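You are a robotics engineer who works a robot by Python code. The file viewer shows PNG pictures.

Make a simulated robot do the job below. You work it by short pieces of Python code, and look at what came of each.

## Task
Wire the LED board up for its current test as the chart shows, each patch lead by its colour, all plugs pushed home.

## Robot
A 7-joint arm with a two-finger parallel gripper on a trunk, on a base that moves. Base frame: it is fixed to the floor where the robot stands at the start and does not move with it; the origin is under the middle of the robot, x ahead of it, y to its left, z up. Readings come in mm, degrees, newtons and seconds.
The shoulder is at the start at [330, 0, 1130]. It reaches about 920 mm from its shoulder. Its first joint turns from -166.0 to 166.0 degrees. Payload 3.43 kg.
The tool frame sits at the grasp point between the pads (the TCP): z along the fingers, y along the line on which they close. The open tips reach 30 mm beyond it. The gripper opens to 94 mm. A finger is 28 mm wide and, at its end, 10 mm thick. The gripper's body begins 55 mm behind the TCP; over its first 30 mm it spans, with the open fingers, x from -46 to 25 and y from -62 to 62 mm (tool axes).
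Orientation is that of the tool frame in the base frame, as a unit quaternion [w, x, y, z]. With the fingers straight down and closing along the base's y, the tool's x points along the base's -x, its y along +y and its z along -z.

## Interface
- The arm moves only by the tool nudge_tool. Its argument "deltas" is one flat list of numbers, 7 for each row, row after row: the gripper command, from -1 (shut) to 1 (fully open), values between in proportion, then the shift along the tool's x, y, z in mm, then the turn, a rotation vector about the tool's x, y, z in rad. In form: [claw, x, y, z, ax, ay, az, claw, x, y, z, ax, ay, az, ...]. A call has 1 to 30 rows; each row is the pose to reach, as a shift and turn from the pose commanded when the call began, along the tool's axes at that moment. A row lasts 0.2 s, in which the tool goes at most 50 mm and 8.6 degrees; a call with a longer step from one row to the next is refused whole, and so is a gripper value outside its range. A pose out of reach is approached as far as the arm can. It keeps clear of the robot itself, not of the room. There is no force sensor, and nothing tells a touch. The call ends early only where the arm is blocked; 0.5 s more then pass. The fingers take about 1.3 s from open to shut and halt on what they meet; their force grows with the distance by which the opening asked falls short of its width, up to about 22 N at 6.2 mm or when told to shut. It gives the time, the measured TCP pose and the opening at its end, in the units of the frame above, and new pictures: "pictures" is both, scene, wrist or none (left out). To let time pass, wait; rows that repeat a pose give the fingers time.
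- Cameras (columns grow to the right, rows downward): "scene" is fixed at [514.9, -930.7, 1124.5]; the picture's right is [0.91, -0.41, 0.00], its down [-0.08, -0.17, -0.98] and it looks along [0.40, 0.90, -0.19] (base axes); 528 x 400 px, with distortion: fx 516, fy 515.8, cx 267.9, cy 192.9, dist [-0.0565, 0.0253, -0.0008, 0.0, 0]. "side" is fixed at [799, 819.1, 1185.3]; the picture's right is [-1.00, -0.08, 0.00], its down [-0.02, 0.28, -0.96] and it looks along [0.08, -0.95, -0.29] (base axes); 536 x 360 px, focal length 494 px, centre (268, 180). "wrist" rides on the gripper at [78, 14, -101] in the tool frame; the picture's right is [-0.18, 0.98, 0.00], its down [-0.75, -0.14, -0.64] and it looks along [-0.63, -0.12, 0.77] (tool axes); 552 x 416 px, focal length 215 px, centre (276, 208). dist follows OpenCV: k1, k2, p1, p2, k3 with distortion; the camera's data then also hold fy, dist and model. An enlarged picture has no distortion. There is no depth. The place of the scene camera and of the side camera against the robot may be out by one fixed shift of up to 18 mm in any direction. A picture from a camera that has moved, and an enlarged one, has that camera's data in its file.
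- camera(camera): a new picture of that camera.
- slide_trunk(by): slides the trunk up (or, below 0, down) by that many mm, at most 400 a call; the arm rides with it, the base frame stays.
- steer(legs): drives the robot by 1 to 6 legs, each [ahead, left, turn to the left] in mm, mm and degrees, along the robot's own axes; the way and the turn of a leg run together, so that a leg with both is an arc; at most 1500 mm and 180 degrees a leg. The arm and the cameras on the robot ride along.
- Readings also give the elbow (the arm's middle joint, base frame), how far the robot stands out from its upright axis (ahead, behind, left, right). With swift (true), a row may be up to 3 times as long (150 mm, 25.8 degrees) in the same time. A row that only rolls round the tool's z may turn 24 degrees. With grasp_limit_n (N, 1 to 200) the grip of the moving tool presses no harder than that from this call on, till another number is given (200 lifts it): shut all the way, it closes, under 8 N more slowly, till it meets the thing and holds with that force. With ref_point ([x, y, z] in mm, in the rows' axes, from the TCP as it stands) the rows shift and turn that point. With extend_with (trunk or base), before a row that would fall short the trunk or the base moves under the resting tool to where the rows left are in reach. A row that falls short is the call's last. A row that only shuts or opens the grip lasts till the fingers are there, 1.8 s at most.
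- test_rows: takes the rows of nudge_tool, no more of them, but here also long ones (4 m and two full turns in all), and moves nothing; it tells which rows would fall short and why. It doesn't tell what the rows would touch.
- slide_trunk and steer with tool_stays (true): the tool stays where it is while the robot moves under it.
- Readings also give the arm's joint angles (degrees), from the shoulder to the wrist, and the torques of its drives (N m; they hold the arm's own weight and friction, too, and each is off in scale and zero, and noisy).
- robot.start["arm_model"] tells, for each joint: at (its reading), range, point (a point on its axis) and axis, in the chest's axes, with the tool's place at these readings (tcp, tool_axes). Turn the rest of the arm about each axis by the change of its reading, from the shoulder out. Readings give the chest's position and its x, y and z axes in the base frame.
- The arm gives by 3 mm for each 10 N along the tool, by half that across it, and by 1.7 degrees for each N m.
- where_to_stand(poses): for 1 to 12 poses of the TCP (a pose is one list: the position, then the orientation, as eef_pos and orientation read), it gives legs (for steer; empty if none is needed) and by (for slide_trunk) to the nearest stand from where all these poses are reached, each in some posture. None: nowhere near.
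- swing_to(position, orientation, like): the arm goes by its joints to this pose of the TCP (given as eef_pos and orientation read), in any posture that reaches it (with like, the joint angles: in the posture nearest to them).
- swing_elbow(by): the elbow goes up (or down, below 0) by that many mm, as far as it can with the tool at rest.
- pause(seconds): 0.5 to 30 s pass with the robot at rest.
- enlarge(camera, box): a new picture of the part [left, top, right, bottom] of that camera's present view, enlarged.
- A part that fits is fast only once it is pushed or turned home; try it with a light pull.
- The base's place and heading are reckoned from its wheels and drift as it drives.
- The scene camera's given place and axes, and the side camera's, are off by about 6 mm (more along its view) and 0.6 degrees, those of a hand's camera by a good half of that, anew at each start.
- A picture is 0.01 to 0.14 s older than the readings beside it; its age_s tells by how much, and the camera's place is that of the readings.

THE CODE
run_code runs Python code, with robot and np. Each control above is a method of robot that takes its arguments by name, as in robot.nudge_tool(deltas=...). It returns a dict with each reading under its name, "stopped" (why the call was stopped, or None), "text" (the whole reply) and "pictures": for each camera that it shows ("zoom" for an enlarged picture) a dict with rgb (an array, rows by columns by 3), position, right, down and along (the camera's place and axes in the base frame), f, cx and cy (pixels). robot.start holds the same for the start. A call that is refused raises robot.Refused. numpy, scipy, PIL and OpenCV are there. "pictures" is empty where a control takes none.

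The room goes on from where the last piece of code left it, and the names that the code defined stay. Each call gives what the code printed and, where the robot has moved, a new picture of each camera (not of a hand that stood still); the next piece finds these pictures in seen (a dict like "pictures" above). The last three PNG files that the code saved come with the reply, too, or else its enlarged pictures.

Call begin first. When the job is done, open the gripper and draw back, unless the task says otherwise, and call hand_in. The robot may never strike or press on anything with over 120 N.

Request:
begin()

```text
The code runs in /workdir/runs/start0.
time_s: 0.0
eef_pos: [429.6, -336.8, 1111.0]
orientation: [0.001, 0.001, 1.0, 0.0]
width: 93.8
joint angles: [128.8, 92.2, -52.9, 134.5, 119.5, -113.7, 12.8]
joint torques: [1.04, 15.97, 7.11, -2.13, -0.61, -0.2, -0.24]
elbow: [121.9, -306.3, 1167.8]
trunk travel left (down, up): [-325.0, 285.0]
robot x, y, heading: [2.2, -0.4, 0.1]
stands out: [557.0, 450.0, 290.0, 399.0]
chest position: [330.2, 0.2, 1129.1]
chest axes: [[1.0, 0.0, -0.0001], [0.0, 1.0, 0.0001], [0.0001, -0.0001, 1.0]]
at 0 s; pictures: scene, wrist, side
```

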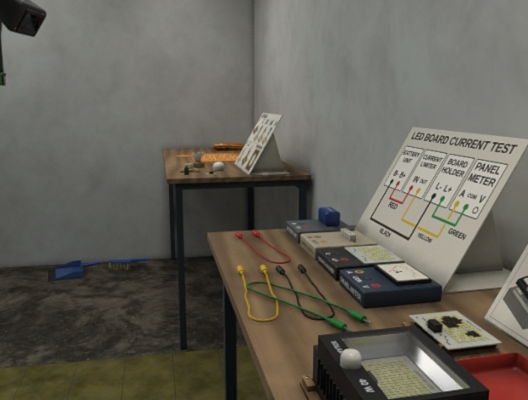

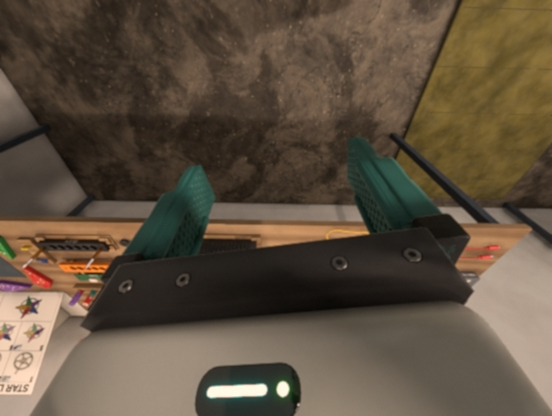

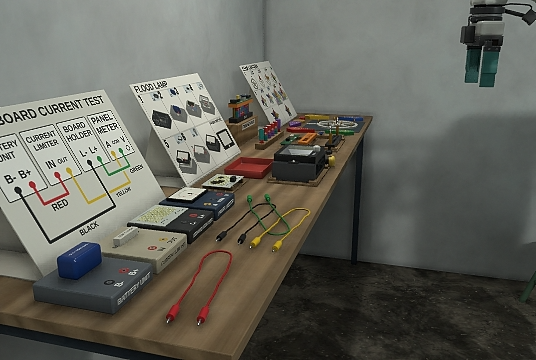

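```python
print(robot.start.keys())
print(robot.start['arm_model'])
for k,p in robot.start['pictures'].items():
    print(k,{a:b for a,b in p.items() if a!='rgb'})
from PIL import Image
def save(p,name):
    Image.fromarray(p['rgb']).save(name)
z=robot.enlarge(camera='scene',box=[350,115,528,300]); save(z['pictures']['zoom'],'a.png')
z=robot.enlarge(camera='side',box=[0,80,180,260]); save(z['pictures']['zoom'],'b.png')
z=robot.enlarge(camera='side',box=[20,160,320,340]); save(z['pictures']['zoom'],'c.png')
print({a:b for a,b in z['pictures']['zoom'].items() if a!='rgb'}, z['pictures']['zoom']['rgb'].shape)
```

```text
dict_keys(['stopped', 'text', 'time_s', 'eef_pos', 'orientation', 'width', 'joint angles', 'joint torques', 'elbow', 'trunk travel left (down, up)', 'robot x, y, heading', 'stands out', 'chest position', 'chest axes', 'pictures', 'arm_model'])
{'at': [128.77, 92.23, -52.9, 134.51, 119.47, -113.74, 12.82], 'range': [[-164.0, 164.0], [-66.0, 124.0], [-147.0, 147.0], [2.0, 147.0], [-164.0, 164.0], [-115.0, 115.0], [-172.0, 172.0]], 'point': [[-0.1, 0.1, 100.2], [-0.1, 0.1, 0.2], [-69.7, -86.6, 4.6], [-208.3, -307.0, 37.3], [-114.4, -319.1, 96.6], [99.7, -336.7, 186.7], [99.7, -336.7, 116.7]], 'axis': [[0.0001, -0.0001, -1.0], [-0.7797, 0.6262, -0.0001], [-0.6257, -0.7791, 0.039], [-0.4509, 0.402, 0.7969], [0.8926, 0.2031, 0.4026], [0.2218, -0.9751, 0.0001], [0.0, -0.0001, -1.0]], 'slides': [False, False, False, False, False, False, False], 'tcp': [99.7, -336.7, -18.3], 'tool_axes': [[-1.0, 0.0, 0.0], [0.0, 1.0, -0.0001], [0.0, -0.0001, -1.0]]}
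scene {'position': array([ 514.9, -930.7, 1124.5]), 'right': array([ 0.914 , -0.4057,  0.    ]), 'down': array([-0.0773, -0.1742, -0.9817]), 'along': array([ 0.3982,  0.8973, -0.1906]), 'f': 516.0, 'cx': 267.9, 'cy': 192.9, 'fy': 515.8, 'dist': array([-0.0565,  0.0253, -0.0008,  0.    ,  0.    ]), 'model': 'radial', 'age_s': 0.023}
wrist {'position': array([ 352.2, -322.8, 1212.3]), 'right': array([ 1.840e-01,  9.829e-01, -1.000e-04]), 'down': array([ 0.7536, -0.141 ,  0.642 ]), 'along': array([ 0.631 , -0.1182, -0.7667]), 'f': 214.7, 'cx': 276.0, 'cy': 208.0, 'age_s': 0.031}
side {'position': array([ 799. ,  819.1, 1185.3]), 'right': array([-0.9964, -0.0849,  0.    ]), 'down': array([-0.0242,  0.284 , -0.9585]), 'along': array([ 0.0814, -0.955 , -0.2851]), 'f': 494.5, 'cx': 268.0, 'cy': 180.0, 'age_s': 0.033}
{'position': array([ 799. ,  819.1, 1185.3]), 'right': array([-0.9964, -0.0849,  0.    ]), 'down': array([-0.0242,  0.284 , -0.9585]), 'along': array([ 0.0814, -0.955 , -0.2851]), 'f': 883.6, 'cx': 443.1, 'cy': 54.9, 'age_s': 0.033} (360, 536, 3)
at 0 s; pictures: a.png, b.png, c.png
```

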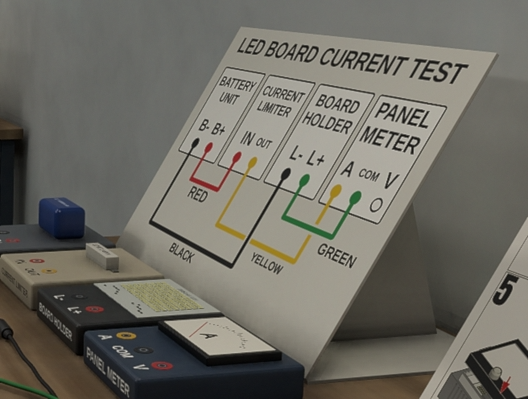

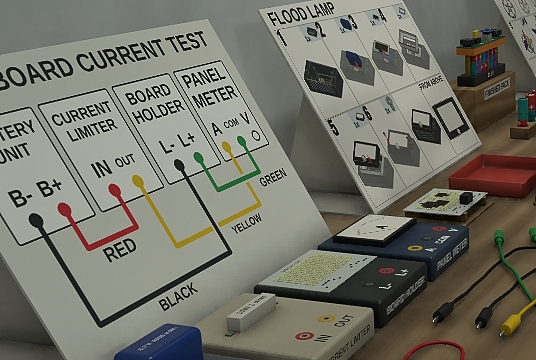

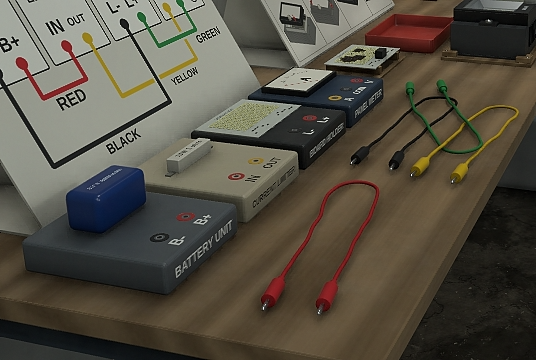

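```python
import cv2
from scipy.spatial.transform import Rotation as Rot
np.set_printoptions(precision=2,suppress=True,linewidth=150)
def ray(p,u,v):
    if 'dist' in p and p.get('dist') is not None:
        K=np.array([[p['f'],0,p['cx']],[0,p.get('fy',p['f']),p['cy']],[0,0,1]])
        x,y=cv2.undistortPoints(np.array([[[u,v]]],float),K,np.array(p['dist'],float))[0,0]
    else:
        x=(u-p['cx'])/p['f'];y=(v-p['cy'])/p['f']
    d=np.array(p['along'])+x*np.array(p['right'])+y*np.array(p['down'])
    return np.array(p['position'],float),d/np.linalg.norm(d)
def tri(*obs):
    A=np.zeros((3,3));b=np.zeros(3);rs=[]
    for p,u,v in obs:
        o,d=ray(p,u,v);M=np.eye(3)-np.outer(d,d);A+=M;b+=M@o;rs.append((o,M))
    X=np.linalg.solve(A,b)
    return X,[round(float(np.linalg.norm(M@(X-o))),2) for o,M in rs]
def onz(p,u,v,z):
    o,d=ray(p,u,v);return o+d*(z-o[2])/d[2]
def proj(p,X):
    d=np.array(X,float)-p['position'];z=d@p['along']
    return np.array([p['cx']+p['f']*(d@p['right'])/z,p['cy']+p['f']*(d@p['down'])/z])
def zoom(cam,box,name=None):
    z=robot.enlarge(camera=cam,box=[float(b) for b in box])['pictures']['zoom']
    if name: save(z,name)
    return z
S1=zoom('scene',[200,200,460,380],'a.png')
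D1=zoom('side',[150,170,330,340],'b.png')
S2=zoom('scene',[280,200,440,320],'c.png')
print(S1['rgb'].shape,D1['rgb'].shape)
```

```text
(399, 528, 3) (360, 536, 3)
at 0 s; pictures: a.png, b.png, c.png
```

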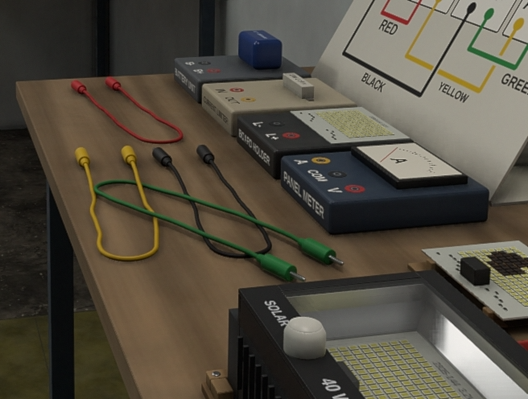

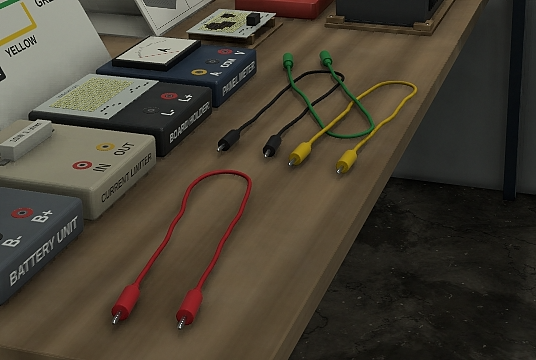

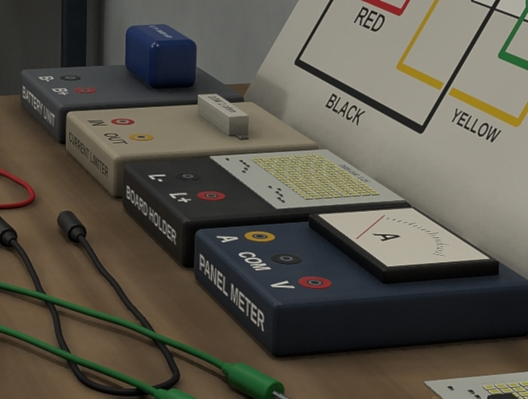

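```python
pts={'B+':((S2,85,90),(D1,22,213)),'IN':((S2,123,121),(D1,82,165)),'OUT':((S2,142,137),(D1,105,148)),'L+':((S2,211,196),(D1,169,96)),'A':((S2,260,236),(D1,201,72)),'V':((S2,315,283),(D1,225,52)),
'red1':((S1,79,87),(D1,190,304)),'red2':((S1,113,83),(D1,127,300)),'y1':((S1,82,156),(D1,347,160)),'y2':((S1,128,154),(D1,300,153)),'k1':((S1,162,156),(D1,273,145)),'k2':((S1,205,154),(D1,229,139)),'g1':((S1,277,267),(D1,326,58)),'g2':((S1,316,250),(D1,288,60))}
for k,v in pts.items(): print(k,*tri(*v))
```

```text
B+ [1086.51  122.49  814.53] [6.6, 6.6]
IN [1068.17   34.27  815.52] [5.96, 5.96]
OUT [1060.29   -4.33  815.03] [5.33, 5.33]
L+ [1033.16 -131.33  816.6 ] [5.26, 5.26]
A [1016.87 -204.72  817.46] [4.01, 4.01]
V [1003.64 -273.36  817.26] [4.17, 4.17]
red1 [942.7  194.55 790.09] [5.44, 5.44]
red2 [986.93 194.68 790.53] [5.64, 5.64]
y1 [851.93 -49.61 793.67] [3.8, 3.8]
y2 [895.5  -60.3  793.54] [4.39, 4.39]
k1 [923.14 -77.49 793.1 ] [4.09, 4.09]
k2 [965.64 -86.31 792.87] [5.18, 5.18]
g1 [ 895.51 -331.38  794.47] [4.04, 4.04]
g2 [ 938.19 -317.97  794.76] [4.53, 4.53]
at 0 s; pictures: none, as the robot has not moved
```

```python
AM=robot.start['arm_model']
from scipy.optimize import least_squares
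P0=np.array(AM['point']);AX=np.array(AM['axis']);AX/=np.linalg.norm(AX,axis=1)[:,None];Q0=np.array(AM['at']);RNG=np.array(AM['range'])
def fk(q,chest=np.array([330.2,0.2,1129.1]),pts=False):
    R=np.eye(3);t=np.zeros(3);out=[]
    for i in range(7):
        out.append(R@P0[i]+t+chest)
        Ri=Rot.from_rotvec(AX[i]*np.radians(q[i]-Q0[i])).as_matrix()
        t=t+R@(P0[i]-Ri@P0[i]);R=R@Ri
    p=R@np.array(AM['tcp'])+t+chest;Rt=R@np.array(AM['tool_axes']).T
    return (p,Rt,np.array(out)) if pts else (p,Rt)
def q2R(q): return Rot.from_quat([q[1],q[2],q[3],q[0]]).as_matrix()
def R2q(R):
    x,y,z,w=Rot.from_matrix(R).as_quat();return [float(w),float(x),float(y),float(z)]
UP=np.array([0,0,1.])
def Rpick(yaw,tilt=45):
    a=np.array([np.cos(np.radians(yaw)),np.sin(np.radians(yaw)),0]);t=np.radians(tilt)
    z=a*np.sin(t)-UP*np.cos(t);x=a*np.cos(t)+UP*np.sin(t)
    return np.c_[x,np.cross(z,x),z]
def Rins(yaw,tilt=45): # yaw: heading of the fingers
    return Rpick(yaw+180,-tilt)
def ik(p,R,q0,chest=np.array([330.2,0.2,1129.1]),w=0.02):
    def f(q):
        pp,RR=fk(q,chest)
        return np.r_[pp-p,300*Rot.from_matrix(RR@R.T).as_rotvec(),w*(q-q0)]
    s=least_squares(f,np.clip(q0,RNG[:,0]+3.1,RNG[:,1]-3.1),bounds=(RNG[:,0]+3,RNG[:,1]-3))
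    return s.x,np.linalg.norm(s.fun[:6])
sc=robot.start['pictures']['scene'];sd=robot.start['pictures']['side']
print('edge',onz(sc,207,233,786),onz(sc,262,398,786),onz(sd,238,358,786),onz(sd,372,117,786))
poses=[([1093,160,845],Rins(-11)),([1003,-240,845],Rins(-11)),([987,180,805],Rpick(85)),([852,-64,805],Rpick(80)),([895,-317,805],Rpick(-100))]
print(robot.where_to_stand(poses=[list(map(float,p))+R2q(R) for p,R in poses])['text'])
rng=np.random.default_rng(0)
for dx in (0,120):
  for p,R in poses:
    ch=np.array([330.2+dx,0.2,1129.1])
    q,e=ik(np.array(p),R,Q0,ch);print(dx,p,q,round(e,1),fk(q,ch,True)[2][3])
```

```text
edge [875.13 250.33 786.  ] [ 721.37 -448.97  786.  ] [883.37 281.97 786.  ] [  492.58 -1652.95   786.  ]
legs: [[150.0, 0.0, 0.0]]
by: 0.0
0 [1093, 160, 845] [  9.94  72.23 -92.3   60.62  30.68 -63.84  78.31] 0.0 [ 684.11  -23.68 1014.69]
0 [1003, -240, 845] [ 59.44  59.24 -80.91  86.76  31.22 -59.55  40.29] 0.0 [ 525.68 -258.    944.73]
0 [987, 180, 805] [ 23.39  67.92 -77.75  64.84 100.41 -61.54 124.86] 0.0 [ 662.96 -103.74  997.32]
0 [852, -64, 805] [ 66.91  59.29 -82.45  98.52  96.45 -73.61 124.78] 0.0 [ 490.45 -280.85  944.14]
0 [895, -317, 805] [  46.45   84.04 -117.74   74.36   58.22  -93.24  -43.3 ] 0.0 [ 607.13 -242.96 1073.5 ]
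120 [1093, 160, 845] [ 23.66  63.95 -92.79  94.16  19.05 -84.08  85.03] 0.0 [769.74 -98.82 964.84]
120 [1003, -240, 845] [ 78.96  49.02 -86.12 111.97  25.36 -70.41  37.31] 0.0 [ 540.84 -269.1   887.99]
120 [987, 180, 805] [ 39.82  49.06 -74.95 101.35  76.32 -71.63 144.17] 0.0 [ 693.48 -155.46  893.63]
120 [852, -64, 805] [ 88.24  47.59 -88.   122.16  88.32 -83.63 130.81] 0.0 [ 496.06 -273.26  880.13]
120 [895, -317, 805] [  64.11   86.45 -120.17  104.9    53.22 -100.31  -31.14] 0.0 [ 640.46 -317.6  1087.6 ]
at 0 s; pictures: scene, wrist, side
```

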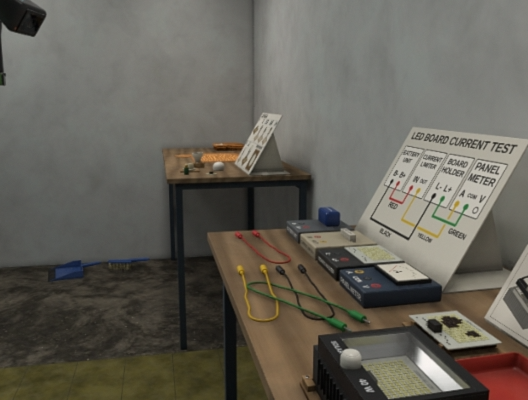

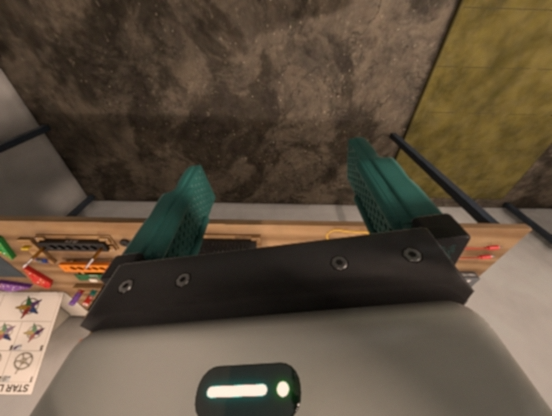

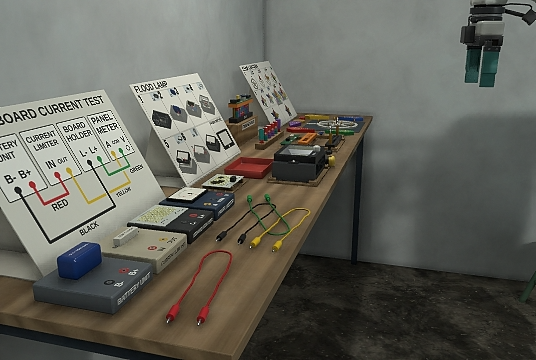

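```python
r=robot.steer(legs=[[100,0,0]]);print(r['text'])
ST=r
def state(r):
    global ST
    ST=r;return r
def cur(): return np.array(ST['eef_pos'],float),q2R(ST['orientation'])
ch=np.array(r['chest position'])
R=Rins(-11,10)
q,e=ik(np.array([900,-80,1020.]),R,np.array(r['joint angles']),ch);print(q,e)
print(robot.test_rows.__doc__)
```

```text
time_s: 1.5
eef_pos: [530.0, -338.5, 1111.1]
orientation: [0.001, 0.001, 1.0, 0.0]
width: 93.8
joint angles: [128.8, 92.2, -52.9, 134.5, 119.5, -113.7, 12.8]
joint torques: [1.02, 15.71, 7.06, -2.18, -0.63, -0.21, -0.25]
elbow: [220.8, -307.1, 1168.3]
trunk travel left (down, up): [-325.0, 285.0]
robot x, y, heading: [100.0, 0.6, 0.1]
stands out: [557.0, 450.0, 290.0, 399.0]
chest position: [430.5, -1.3, 1130.1]
chest axes: [[1.0, -0.0013, -0.0002], [0.0013, 1.0, 0.0001], [0.0002, -0.0001, 1.0]]
[ 62.69  89.98 -75.7  125.44  88.65 -98.81  72.88] 0.00967282618275046
None
at 2 s; pictures: scene, wrist, side
```

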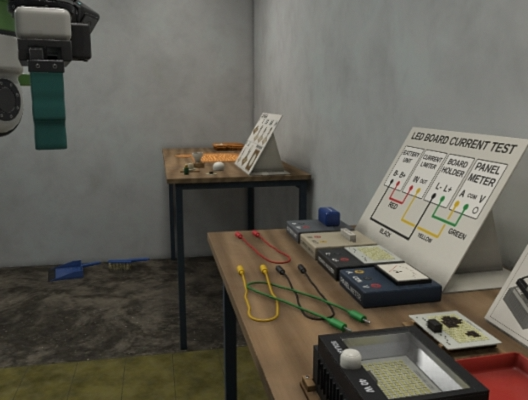

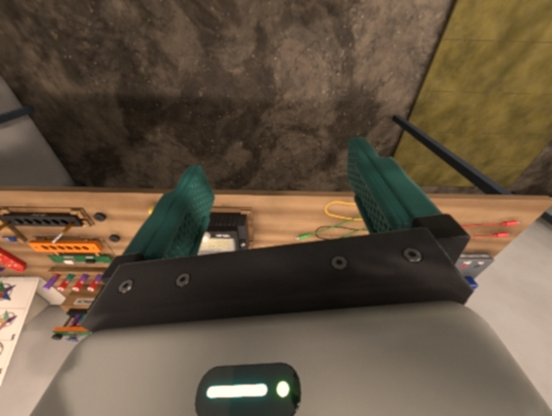

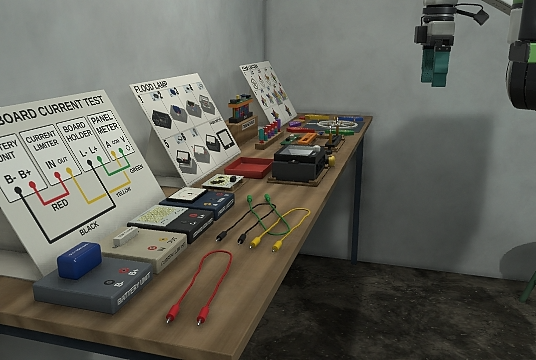

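```python
GRIP=1.0
def g_of(w): return float(np.clip(w/94*2-1,-1,1))
def rows_for(way,step=25,astep=6,grip=None,start=None):
    p0,R0=start if start is not None else cur();rows=[];pa,Ra=p0,R0
    g=GRIP if grip is None else grip
    for p,R in way:
        p=np.array(p,float);R=Ra if R is None else R
        rv=Rot.from_matrix(Ra.T@R).as_rotvec()
        n=max(1,int(np.ceil(max(np.linalg.norm(p-pa)/step,np.degrees(np.linalg.norm(rv))/astep))))
        for i in range(1,n+1):
            pi=pa+(p-pa)*i/n;Ri=Ra@Rot.from_rotvec(rv*i/n).as_matrix()
            rows.append([g,*(R0.T@(pi-p0)),*Rot.from_matrix(R0.T@Ri).as_rotvec()])
        pa,Ra=p,R
    return rows
def flat(rows): return [float(x) for r in rows for x in r]
def brief(r): print('t',r['time_s'],'pos',r['eef_pos'],'w',r['width'],'q',r['joint angles'],'stop',r['stopped'])
def move(p,R=None,step=25,astep=6,pics='none',quiet=False,hold=1,**kw):
    for k in range(6):
        rows=rows_for([(p,R)],step,astep)
        last=len(rows)+hold<=30
        rows=rows+[rows[-1]]*hold if last else rows[:28]
        r=state(robot.nudge_tool(deltas=flat(rows),pictures=pics if last else 'none',**kw))
        if r['stopped']: print('STOPPED',r['text']);break
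        if last: break
    if not quiet: brief(r)
    return r
def grip(w,n=2,**kw):
    global GRIP
    GRIP=g_of(w)
    r=state(robot.nudge_tool(deltas=flat([[GRIP,0,0,0,0,0,0]]*n),**kw));brief(r);return r
def test(way): 
    print(robot.test_rows(deltas=flat(rows_for(way,1e4,60)))['text'])
def cam(c): return robot.camera(camera=c)['pictures'][c]
G1=zoom('scene',[0,20,150,160],'a.png')
G2=zoom('side',[380,0,500,100],'b.png')
p,R=cur()
for G in (G1,G2): print([proj(G,p+R@np.array(v)) for v in ([0,0,0],[0,0,30],[14,47,30],[-14,47,30],[14,-47,30],[-14,-47,30])])
test([([800,-200,1100],Rins(-11,0)),([930,-80,980],Rins(-11,0))])
```

```text
[array([179.43, 247.99]), array([185.94, 328.34]), array([144.91, 321.06]), array([219.07, 318.87]), array([146.46, 339.62]), array([232.89, 336.67])]
[array([239.13, 243.29]), array([234.5 , 292.38]), array([276.22, 299.93]), array([228.43, 299.44]), array([240.12, 285.86]), array([196.1 , 285.44])]
every row is in reach
at 2 s; pictures: scene, wrist, side, a.png, b.png
```

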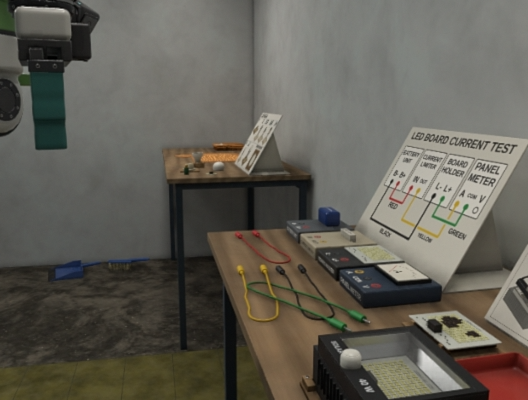

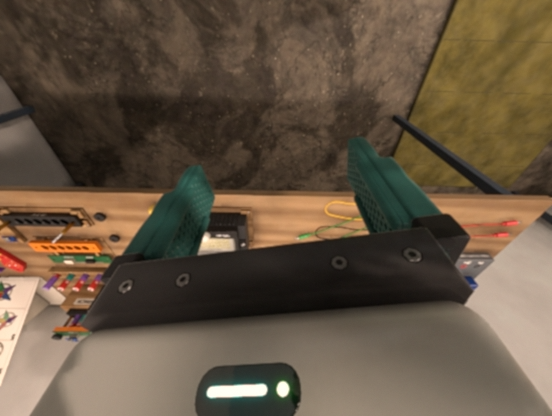

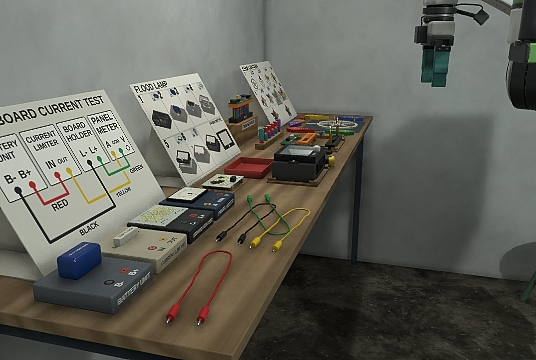

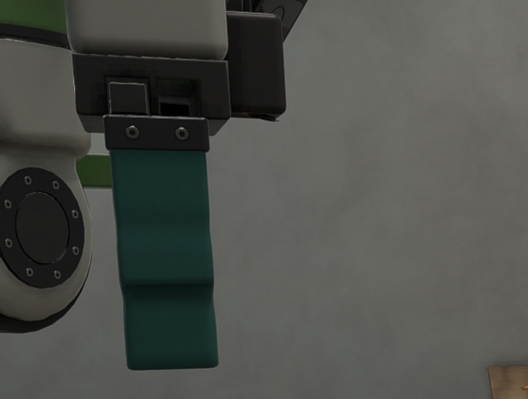

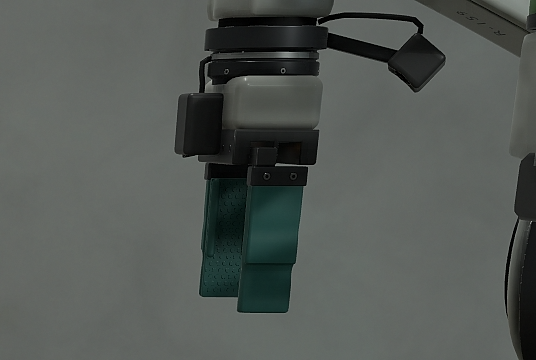

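```python
move([800,-200,1100],Rins(-11,0),step=40)
move([990,-150,950],Rins(-11,0),step=30)
W1=cam('wrist');save(W1,'a.png')
print({a:b for a,b in W1.items() if a!='rgb'})
```

```text
t 3.7 pos [799.8, -199.0, 1097.8] w 93.8 q [86.2, 110.4, -71.8, 123.4, 117.0, -93.0, 52.2] stop None
t 6.2 pos [989.1, -150.2, 950.5] w 93.8 q [55.2, 98.1, -93.6, 95.3, 97.9, -85.6, 50.5] stop None
{'position': array([ 916. , -122.1, 1051.5]), 'right': array([0.37, 0.93, 0.  ]), 'down': array([ 0.71, -0.28,  0.64]), 'along': array([ 0.6 , -0.23, -0.77]), 'f': 214.7, 'cx': 276.0, 'cy': 208.0, 'age_s': 0.018}
at 6 s; pictures: scene, wrist, side, a.png
```

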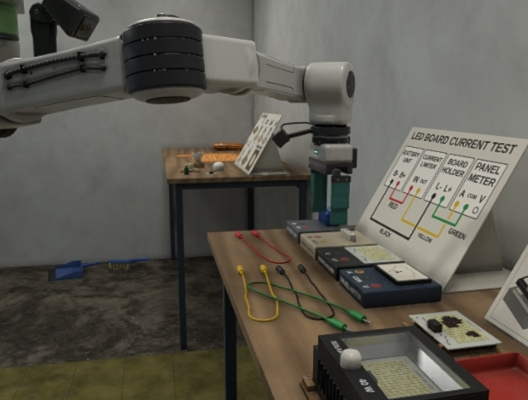

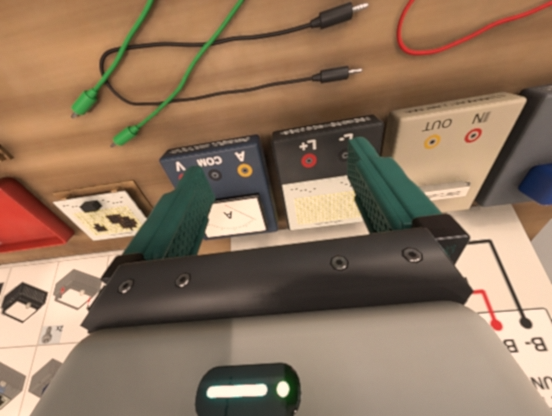

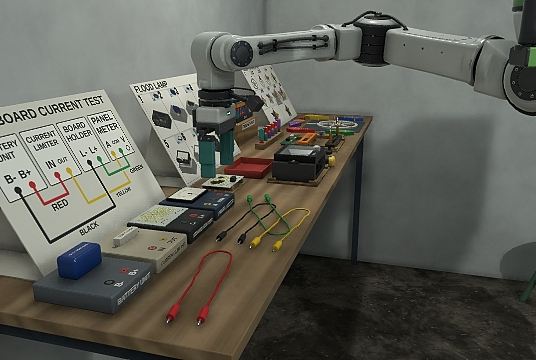

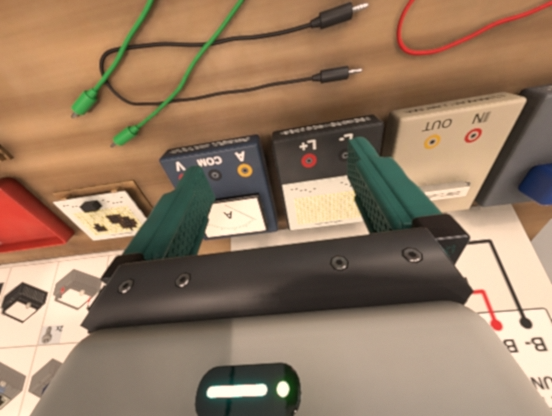

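```python
def zat(c,u,v,w=92,name=None):
    W,H={'wrist':(552,416),'scene':(528,400),'side':(536,360)}[c]
    h=w*H/W
    l=float(np.clip(u-w/2,0,W-w));t=float(np.clip(v-h/2,0,H-h))
    return zoom(c,[l,t,l+w,t+h],name)
Z1=zat('wrist',337,45,120,'a.png')
Z2=zat('wrist',230,170,92,'b.png')
Z3=zat('side',188,312,60,'c.png')
print(Z1['f'],Z2['f'],Z3['f'])
```

```text
987.6 1287.0 4417.9
at 6 s; pictures: a.png, b.png, c.png
```

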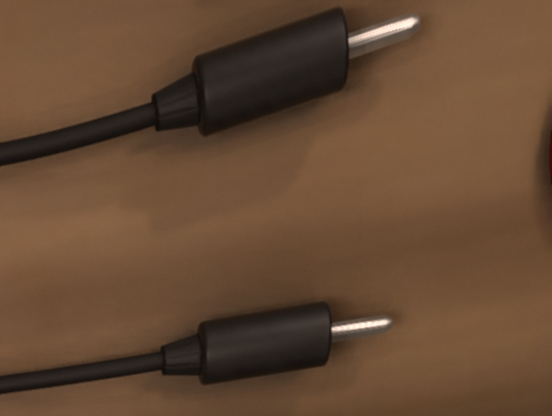

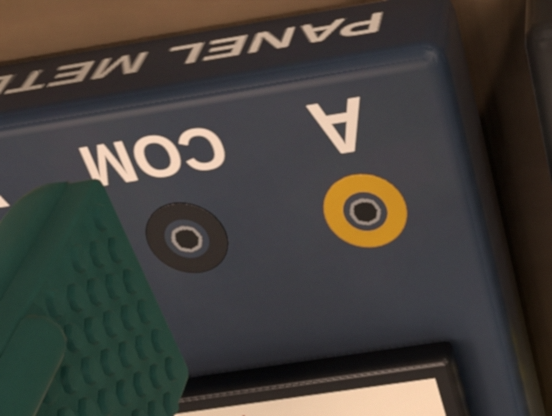

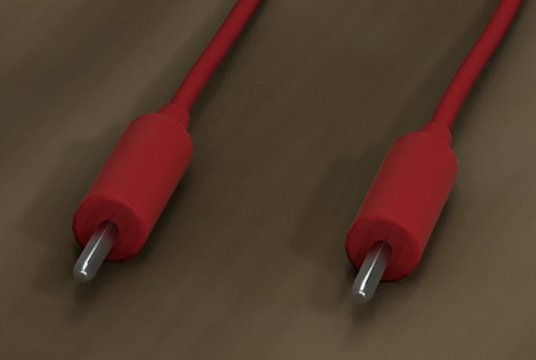

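```python
SOCK={'B-':[1094,160,815],'B+':[1086.5,122.5,815],'IN':[1068,34,815],'OUT':[1060,-4,815],'L-':[1041,-93,815],'L+':[1033,-131,815],'A':[1017,-205,815],'COM':[1010,-239,815],'V':[1003.6,-273,815]}
for k,(u,v) in {'A':(245,170.5),'COM':(215,175),'L+':(309,161),'L-':(346,156),'OUT':(432,142),'IN':(474,136)}.items(): print(k,onz(W1,u,v,815))
VIEWS=[]
def survey(names):
    W=cam('wrist');p,R=cur();out={}
    for k in names:
        u,v=proj(W,SOCK[k])
        if 15<u<537 and 15<v<235 and (np.array(SOCK[k])-W['position'])@W['along']>0:
            out[k]=zat('wrist',u,v,92)
    VIEWS.append((p,R,W,out));return out
def sheet(items,name,sz=150,half=90,cols=6):
    ims=[]
    for lab,z,uv in items:
        im=cv2.getRectSubPix(z['rgb'],(2*half,2*half),(float(uv[0]),float(uv[1])));im=cv2.resize(im,(sz,sz),interpolation=cv2.INTER_CUBIC)
        cv2.drawMarker(im,(sz//2,sz//2),(0,255,255),cv2.MARKER_CROSS,7,1)
        cv2.putText(im,lab,(2,12),0,0.45,(255,255,255),1);ims.append(im)
    while len(ims)%cols: ims.append(np.zeros((sz,sz,3),np.uint8))
    Image.fromarray(np.vstack([np.hstack(ims[i:i+cols]) for i in range(0,len(ims),cols)])).save(name)
survey(SOCK)
for p,R in [([1040,-10,930],Rins(-11,0)),([1070,130,930],Rins(-11,0)),([1050,130,900],Rins(-11,30)),([1020,10,900],Rins(-11,30)),([995,-110,900],Rins(-11,30)),([975,-215,900],Rins(-11,30))]:
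    move(p,R);survey(SOCK)
sheet([(f'{i}{k}',z,proj(z,SOCK[k])) for i,V in enumerate(VIEWS) for k,z in V[3].items()],'a.png',sz=130,half=110,cols=8)
```

```text
A [1028.98 -207.7   815.  ]
COM [1020.71 -246.07  815.  ]
L+ [1045.96 -129.54  815.  ]
L- [1055.96  -86.58  815.  ]
OUT [1074.91    8.09  815.  ]
IN [1084.69   51.67  815.  ]
t 8.0 pos [1040.6, -10.4, 929.4] w 93.8 q [36.7, 96.2, -95.4, 86.5, 96.6, -85.0, 60.2] stop None
t 9.9 pos [1068.6, 131.0, 928.8] w 93.8 q [17.1, 94.8, -95.5, 71.8, 96.3, -86.8, 64.8] stop None
t 11.5 pos [1052.4, 129.5, 900.2] w 93.8 q [27.0, 96.4, -107.6, 103.3, 60.7, -72.2, 95.9] stop None
t 13.1 pos [1018.6, 10.0, 901.5] w 93.8 q [45.1, 98.3, -108.1, 115.6, 57.6, -67.7, 92.0] stop None
t 15.3 pos [995.2, -108.4, 898.4] w 93.8 q [60.7, 99.5, -110.0, 118.8, 56.5, -59.7, 82.2] stop None
t 16.8 pos [974.8, -216.1, 899.7] w 93.8 q [72.1, 101.0, -111.0, 116.5, 60.2, -51.3, 69.4] stop None
at 17 s; pictures: scene, wrist, side, a.png
```

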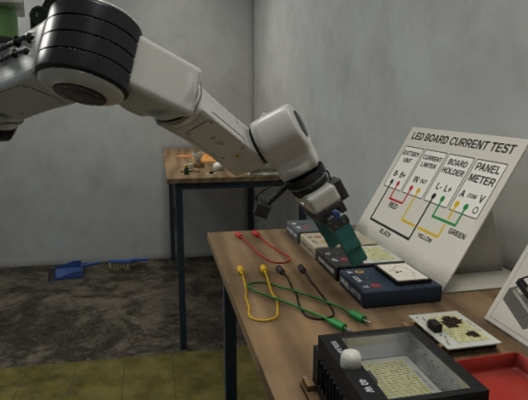

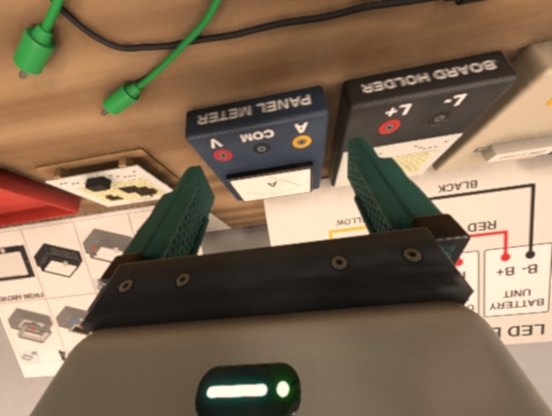

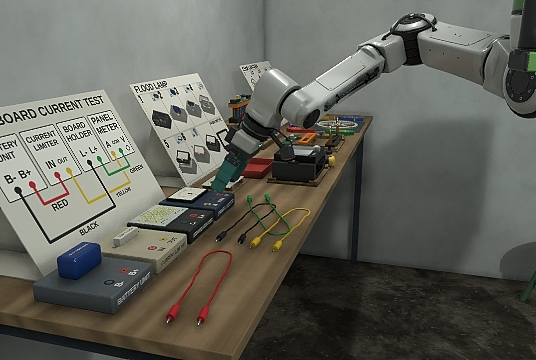

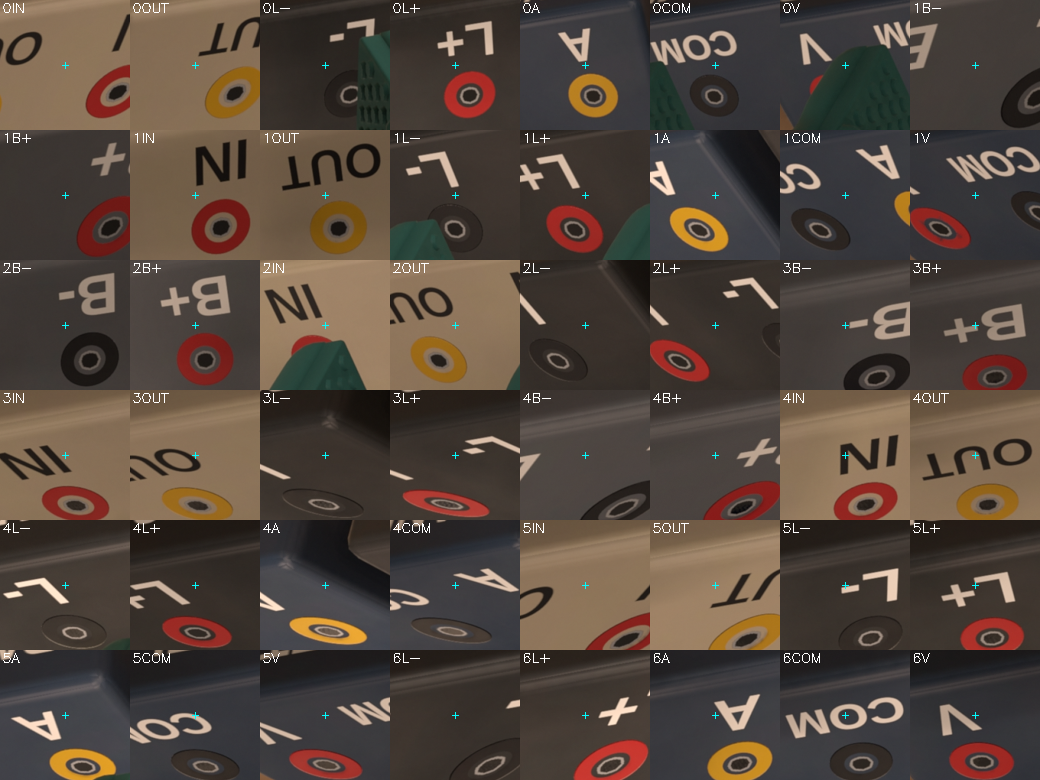

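```python
items=[(i,k,z,proj(z,SOCK[k])) for i,V in enumerate(VIEWS) for k,z in V[3].items()]
clicks={0:(118,92),1:(235,94),2:(350,95),3:(470,95),4:(593,96),5:(714,96),8:(112,227),9:(221,228),10:(339,228),11:(454,229),12:(574,229),13:(699,230),14:(820,229),15:(941,229),
16:(90,360),17:(205,360),19:(438,360),20:(558,361),21:(679,361),22:(877,377),23:(995,377),24:(76,504),25:(198,504),26:(322,504),27:(446,504),28:(616,506),29:(742,506),30:(866,505),31:(987,504),
32:(74,633),33:(196,633),34:(328,631),35:(451,631),38:(870,638),39:(992,638),40:(82,766),41:(205,766),42:(326,765),43:(488,766),44:(611,765),45:(740,764),46:(861,763),47:(982,762)}
OBS=[]
for n,(x,y) in clicks.items():
    i,k,z,uv=items[n]
    d=(np.array([x-130*(n%8),y-130*(n//8)])-64.5)*220/130
    OBS.append((i,k,z,uv+d))
for k in SOCK:
    o=[(z,*uv) for i,kk,z,uv in OBS if kk==k]
    X,res=tri(*o);print(k,X,res)
sheet([(f'{i}{k}',z,uv) for i,k,z,uv in OBS],'a.png',sz=130,half=35,cols=8)
```

```text
B- [1101.16  164.61  827.07] [0.63, 0.45, 0.52]
B+ [1090.87  125.29  829.83] [1.93, 1.37, 0.71, 1.2]
IN [1071.21   37.4   830.96] [1.78, 1.36, 1.44, 1.47]
OUT [1062.55   -2.18  831.53] [1.78, 1.21, 1.67, 1.64, 1.89]
L- [1043.61  -90.33  831.31] [1.69, 1.29, 2.11, 1.27, 1.36, 1.05, 1.39]
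L+ [1035.07 -129.22  831.43] [1.51, 1.28, 2.19, 1.09, 1.39, 0.99, 1.51]
A [1020.49 -202.02  830.32] [1.17, 1.53, 1.39, 0.57, 1.3]
COM [1012.92 -237.43  830.2 ] [1.16, 1.35, 1.26, 0.68, 1.4]
V [1005.7  -272.52  830.25] [1.59, 0.39, 1.35]
at 17 s; pictures: a.png
```

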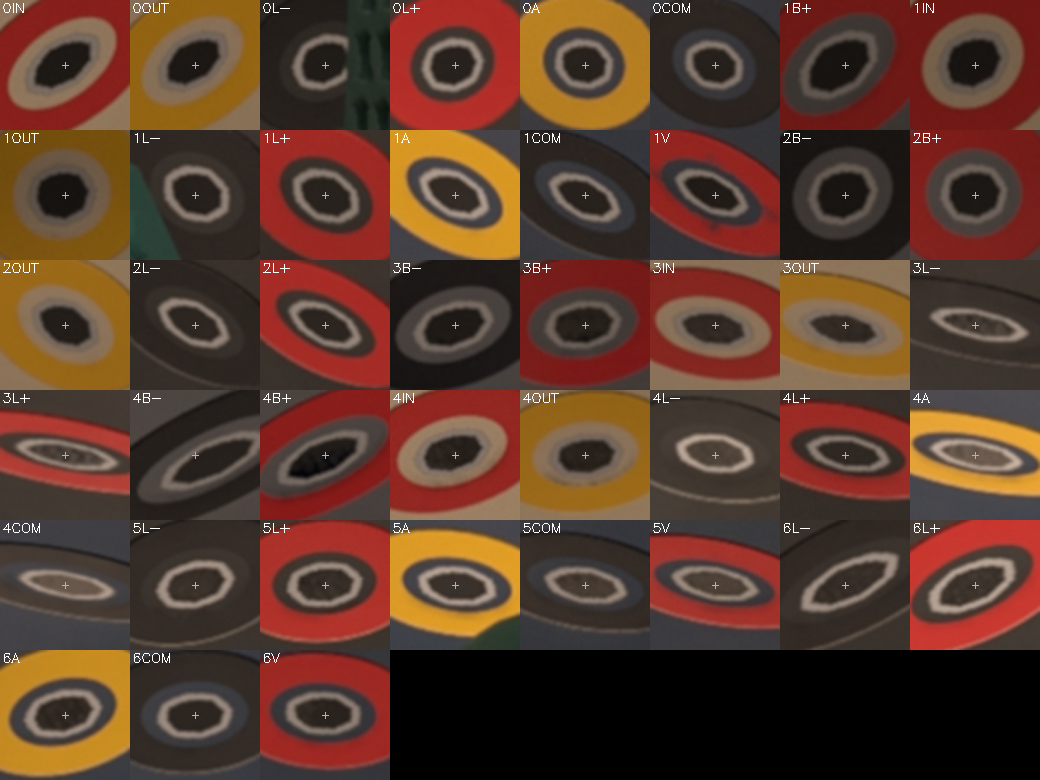

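```python
def camR(p): return np.c_[p['right'],p['down'],p['along']]
for p,R,W,o in VIEWS: print(R.T@(W['position']-p),(R.T@camR(W)).T.ravel().round(4).tolist())
def corr(z,c):
    z=dict(z);Rc=camR(z);z['position']=np.array(z['position'])+Rc@c[:3];Rn=Rc@Rot.from_rotvec(np.radians(c[3:6])).as_matrix()
    z['right'],z['down'],z['along']=Rn.T;return z
names=list(SOCK)
def BA(OBS,nv):
    def f(x):
        c=x[:6];S=x[6:6+27].reshape(9,3);V=x[33:].reshape(-1,6);r=[]
        for i,k,z,uv in OBS:
            zz=corr(z,c+V[i]);r+=list((proj(zz,S[names.index(k)])-uv)/1.2)
        r+=list(c[:3]/3.5)+list(c[3:]/0.35)+list((V[:,:3]/0.3).ravel())+list((V[:,3:]/0.06).ravel())+list((S[:,2]-S[:,2].mean())/0.2)
        return np.array(r)
    x0=np.r_[np.zeros(6),np.array([SOCK[k] for k in names]).ravel(),np.zeros(6*nv)]
    s=least_squares(f,x0);C=np.linalg.inv(s.jac.T@s.jac);sd=np.sqrt(np.diag(C))
    print('cam',s.x[:6],'sd',sd[:6],'rms',np.sqrt(np.mean(s.fun[:2*len(OBS)]**2))*1.2)
    for j,k in enumerate(names): print(k,s.x[6+3*j:9+3*j],sd[6+3*j:9+3*j])
    print(s.x[33:].reshape(-1,6))
    return s.x[:6],{k:s.x[6+3*j:9+3*j] for j,k in enumerate(names)}
CW,SOCK=BA(OBS,len(VIEWS))
```

```text
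[  77.14   13.81 -100.96] [-0.1834, 0.9831, -0.0016, -0.7534, -0.1416, -0.6421, -0.6315, -0.1166, 0.7665]
[  76.68   14.26 -101.36] [-0.1838, 0.9829, 0.0004, -0.7542, -0.1408, -0.6413, -0.6304, -0.1182, 0.7672]
[  76.13   14.11 -101.58] [-0.1849, 0.9827, 0.0018, -0.7553, -0.141, -0.6401, -0.6288, -0.1197, 0.7683]
[  78.87   13.94 -102.66] [-0.1822, 0.9832, -0.0027, -0.7533, -0.1414, -0.6423, -0.632, -0.1148, 0.7664]
[ 78.64  14.75 -99.48] [-0.1866, 0.9824, 0.0003, -0.7525, -0.1428, -0.6429, -0.6316, -0.1203, 0.7658]
[  77.34   13.93 -100.81] [-0.185, 0.9827, -0.0013, -0.7523, -0.1425, -0.6433, -0.6324, -0.118, 0.7656]
[  79.01   14.72 -100.27] [-0.1864, 0.9825, -0.0007, -0.7531, -0.1433, -0.642, -0.631, -0.1191, 0.7667]
cam [0.97 1.84 5.8  0.01 0.08 0.07] sd [3.43 1.31 0.74 0.31 0.07 0.06] rms 0.7613452251832954
B- [1103.96  163.44  829.72] [0.93 3.44 0.62]
B+ [1095.01  124.55  830.33] [0.92 3.44 0.6 ]
IN [1076.24   36.49  830.3 ] [0.92 3.44 0.6 ]
OUT [1067.83   -2.65  830.22] [0.92 3.44 0.6 ]
L- [1049.11  -90.72  830.26] [0.92 3.44 0.61]
L+ [1040.61 -129.48  830.3 ] [0.94 3.44 0.61]
A [1025.33 -201.72  830.11] [0.97 3.44 0.61]
COM [1017.77 -236.74  830.04] [0.98 3.44 0.61]
V [1010.55 -271.82  830.02] [1.01 3.45 0.61]
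[[-0.03 -0.16  0.36  0.01 -0.03 -0.01]
 [-0.11 -0.   -0.29  0.   -0.05 -0.06]
 [ 0.31  0.07 -0.05 -0.01  0.01  0.02]
 [-0.29 -0.03  0.63 -0.01  0.01 -0.  ]
 [ 0.36  0.39 -0.58 -0.02  0.08  0.05]
 [-0.4  -0.4  -0.04  0.06 -0.06  0.  ]
 [ 0.16  0.15  0.01 -0.02  0.04 -0.01]]
at 17 s; pictures: none, as the robot has not moved
```

```python
r=robot.camera(camera='wrist');print(r['text'])
r=robot.pause(seconds=0.5);print(r['text']);state(r)
move([980,-200,960],Rins(-11,0))
test([([990,-200,950],Rpick(-100,0)),([990,-230,930],Rpick(-100,35))])
test([([1010,-100,950],Rpick(80,0)),([1010,-60,930],Rpick(80,35))])
```

```text
taken
time_s: 17.3
eef_pos: [975.0, -215.8, 900.1]
orientation: [0.258, 0.092, 0.961, -0.023]
width: 93.8
joint angles: [72.0, 101.0, -111.0, 116.5, 60.1, -51.4, 69.5]
joint torques: [0.8, 19.38, 9.56, -0.38, -0.89, -0.01, -0.22]
elbow: [580.2, -339.6, 1179.9]
trunk travel left (down, up): [-314.0, 296.0]
robot x, y, heading: [101.8, 1.1, -0.1]
stands out: [910.0, 450.0, 290.0, 419.0]
chest position: [430.7, -0.8, 1119.9]
chest axes: [[1.0, -0.0015, -0.0002], [0.0015, 1.0, 0.0001], [0.0002, -0.0001, 1.0]]
t 19.0 pos [981.1, -199.5, 960.7] w 93.8 q [57.4, 108.6, -103.0, 92.9, 108.3, -77.0, 42.4] stop None
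every row is in reach
every row is in reach
at 19 s; pictures: scene, wrist, side
```

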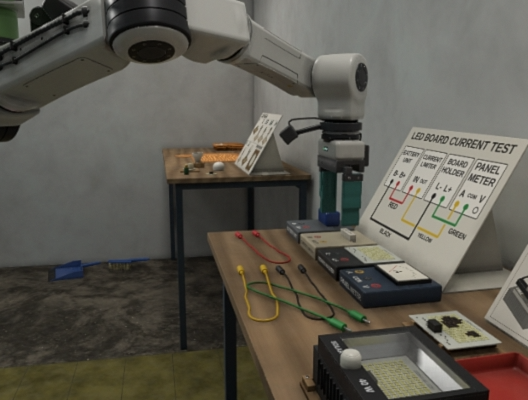

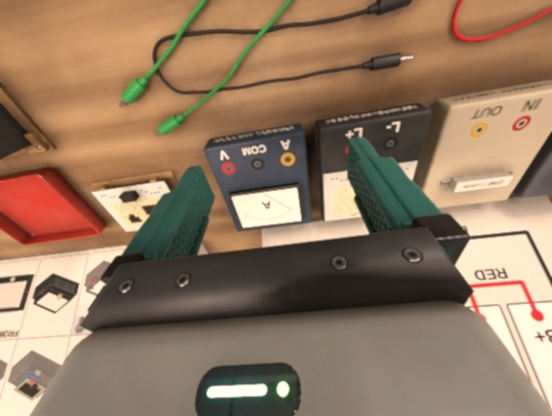

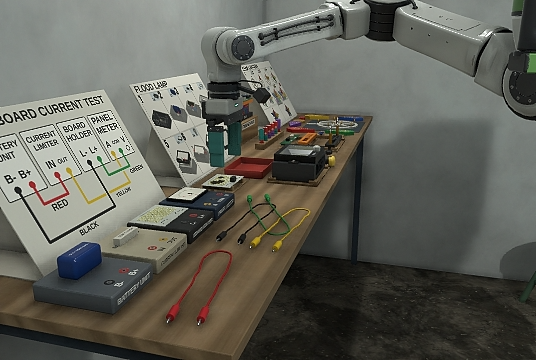

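```python
def settle(s=0.5): return state(robot.pause(seconds=s))
settle();CMD=cur();LOG=[]
def move(p,R=None,step=25,astep=6,pics='none',quiet=False,hold=1,st=True,**kw):
    global CMD
    R=CMD[1] if R is None else R;p=np.array(p,float)
    for k in range(8):
        rows=rows_for([(p,R)],step,astep,start=CMD)
        last=len(rows)+hold<=30
        rows=rows+[rows[-1]]*hold if last else rows[:28]
        r=state(robot.nudge_tool(deltas=flat(rows),pictures=pics if last else 'none',**kw))
        if r['stopped']:
            print('STOPPED',r['text']);CMD=cur();return r
        e=rows[-1];CMD=(CMD[0]+CMD[1]@np.array(e[1:4]),CMD[1]@Rot.from_rotvec(e[4:7]).as_matrix())
        if last: break
    if st: r=settle()
    pm,Rm=cur();dp=pm-CMD[0];dr=np.degrees(Rot.from_matrix(Rm@CMD[1].T).as_rotvec());LOG.append((CMD,pm,Rm))
    if not quiet: print('t',r['time_s'],'cmd',CMD[0],'err',dp,dr,'w',r['width'],'q',r['joint angles'])
    return r
def test(way): 
    print(robot.test_rows(deltas=flat(rows_for(way,1e4,60,start=CMD)))['text'])
n0=len(VIEWS)
for p,R in [([990,-200,950],Rpick(-100,0)),([990,-220,910],Rpick(-100,30))]:
    move(p,R);survey(SOCK)
save(VIEWS[-1][2],'b.png')
move([1000,-150,950],Rins(-11,0))
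for p,R in [([1020,-100,940],Rpick(80,0)),([1030,20,910],Rpick(80,30))]:
    move(p,R);survey(SOCK)
items=[(i,k,z,proj(corr(z,CW),SOCK[k])) for i,V in enumerate(VIEWS) for k,z in V[3].items() if i>=n0]
sheet([(f'{i}{k}',z,uv) for i,k,z,uv in items],'a.png',sz=130,half=65,cols=8)
```

```text
t 23.6 cmd [ 990. -200.  950.] err [-1.5 -0.4 -0.3] [-0.16  0.01 -0.14] w 93.8 q [57.5, 101.5, -97.2, 91.2, 101.3, -82.8, -47.5]
t 25.5 cmd [ 990. -220.  910.] err [-2.4 -0.6  1.1] [-0.05 -0.01 -0.41] w 93.8 q [47.1, 103.6, -113.6, 92.8, 84.9, -90.3, -35.9]
t 29.8 cmd [1000. -150.  950.] err [-1.2  0.4 -0.5] [ 0.11 -0.01 -0.14] w 93.8 q [52.7, 105.0, -100.6, 92.6, 104.8, -79.0, 48.1]
t 33.7 cmd [1020. -100.  940.] err [-0.7 -0.3 -0.2] [-0.07  0.09  0.02] w 93.8 q [44.0, 109.5, -109.0, 89.6, 110.6, -72.3, 139.0]
t 35.6 cmd [1030.   20.  910.] err [-1.2  0.7 -0.2] [-0.05 -0.    0.  ] w 93.8 q [45.7, 96.5, -99.2, 92.1, 116.0, -56.8, 137.9]
at 36 s; pictures: scene, wrist, side, b.png, a.png
```

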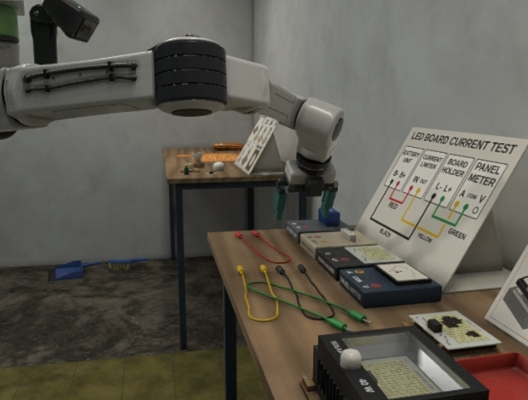

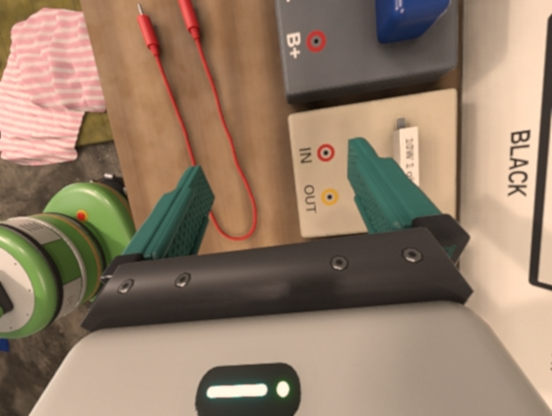

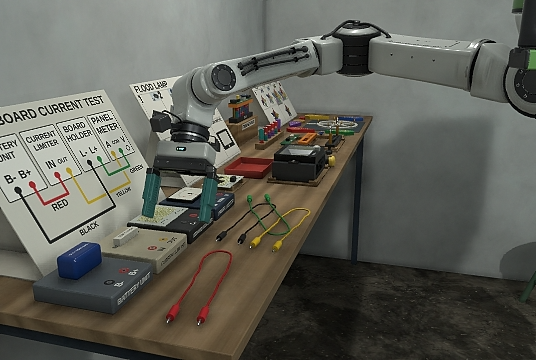

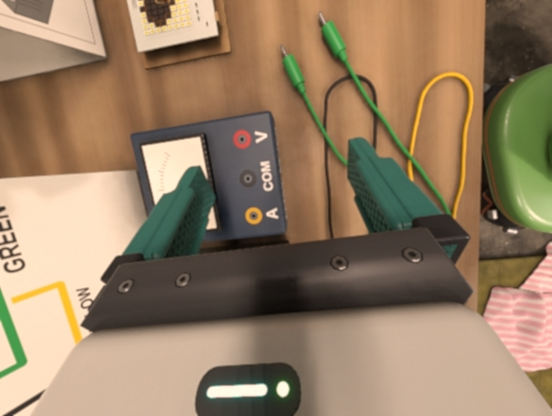

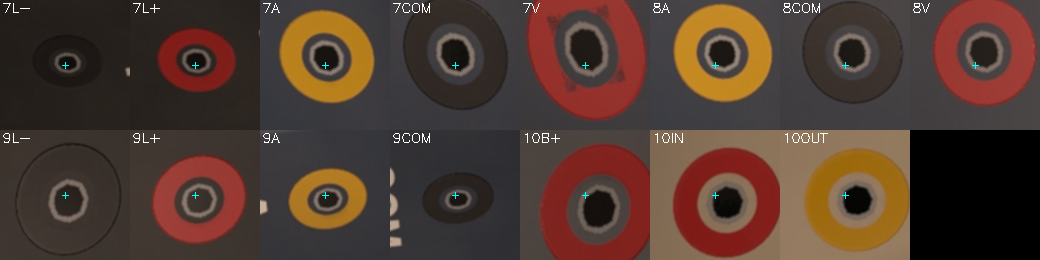

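```python
clicks={0:(67,63),1:(196,60.5),2:(326,58),3:(455,55),4:(586,51.5),5:(722,53),6:(852,53),7:(983,52),8:(68.5,201),9:(199,201),10:(328,200),11:(457.5,199),12:(598,209),13:(727,203),14:(857,200)}
for n,(x,y) in clicks.items():
    i,k,z,uv=items[n]
    OBS.append((i,k,z,uv+(np.array([x-130*(n%8),y-130*(n//8)])-64.5)))
CW,SOCK=BA(OBS,len(VIEWS))
def wz(u,v,w=92,name=None): return corr(zat('wrist',u,v,w,name),CW)
def wcam(): return corr(cam('wrist'),CW)
def wat(X,w=92,name=None):
    return wz(*proj(wcam(),X),w,name)
move([960,150,890],Rpick(80,30))
R1=wat([965,200,807],130,'a.png')
move([950,200,880],Rpick(80,10))
R2=wat([965,200,807],130,'b.png')
```

```text
cam [-0.12  2.91  6.09  0.27  0.05  0.05] sd [0.26 0.58 0.34 0.14 0.05 0.05] rms 0.7310984990273648
B- [1103.74  162.26  829.61] [0.39 0.32 0.42]
B+ [1094.78  123.3   830.2 ] [0.31 0.28 0.41]
IN [1076.     35.26  830.21] [0.25 0.22 0.41]
OUT [1067.62   -3.84  830.12] [0.22 0.2  0.41]
L- [1048.82  -91.91  830.2 ] [0.19 0.18 0.4 ]
L+ [1040.37 -130.76  830.2 ] [0.19 0.18 0.41]
A [1025.09 -203.05  830.01] [0.21 0.21 0.41]
COM [1017.57 -238.12  829.91] [0.22 0.24 0.41]
V [1010.3  -273.26  829.89] [0.24 0.27 0.42]
[[-0.04 -0.06  0.38 -0.01 -0.04 -0.01]
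 [-0.09  0.   -0.18 -0.01 -0.06 -0.07]
 [ 0.31  0.08  0.01 -0.02  0.01  0.02]
 [-0.3  -0.11  0.69 -0.01  0.02 -0.  ]
 [ 0.36  0.32 -0.49 -0.02  0.08  0.05]
 [-0.42 -0.43 -0.08  0.06 -0.07 -0.  ]
 [ 0.05  0.13 -0.04 -0.01  0.03 -0.01]
 [ 0.35 -0.13  0.13  0.02  0.04  0.04]
 [-0.17  0.17 -0.06 -0.02 -0.02 -0.01]
 [ 0.35  0.04  0.02 -0.01  0.06  0.01]
 [-0.39  0.02 -0.33  0.03 -0.04 -0.01]]
t 38.0 cmd [960. 150. 890.] err [-0.2 -0.8 -1.1] [-0.05 -0.    0.  ] w 93.8 q [38.6, 102.5, -107.8, 111.0, 103.9, -39.9, 164.5]
t 39.8 cmd [950. 200. 880.] err [ 0.2 -0.9  0. ] [ 0.02 -0.02 -0.02] w 93.8 q [17.3, 115.0, -121.8, 104.6, 112.1, -45.5, 172.7]
at 40 s; pictures: scene, wrist, side, a.png, b.png
```

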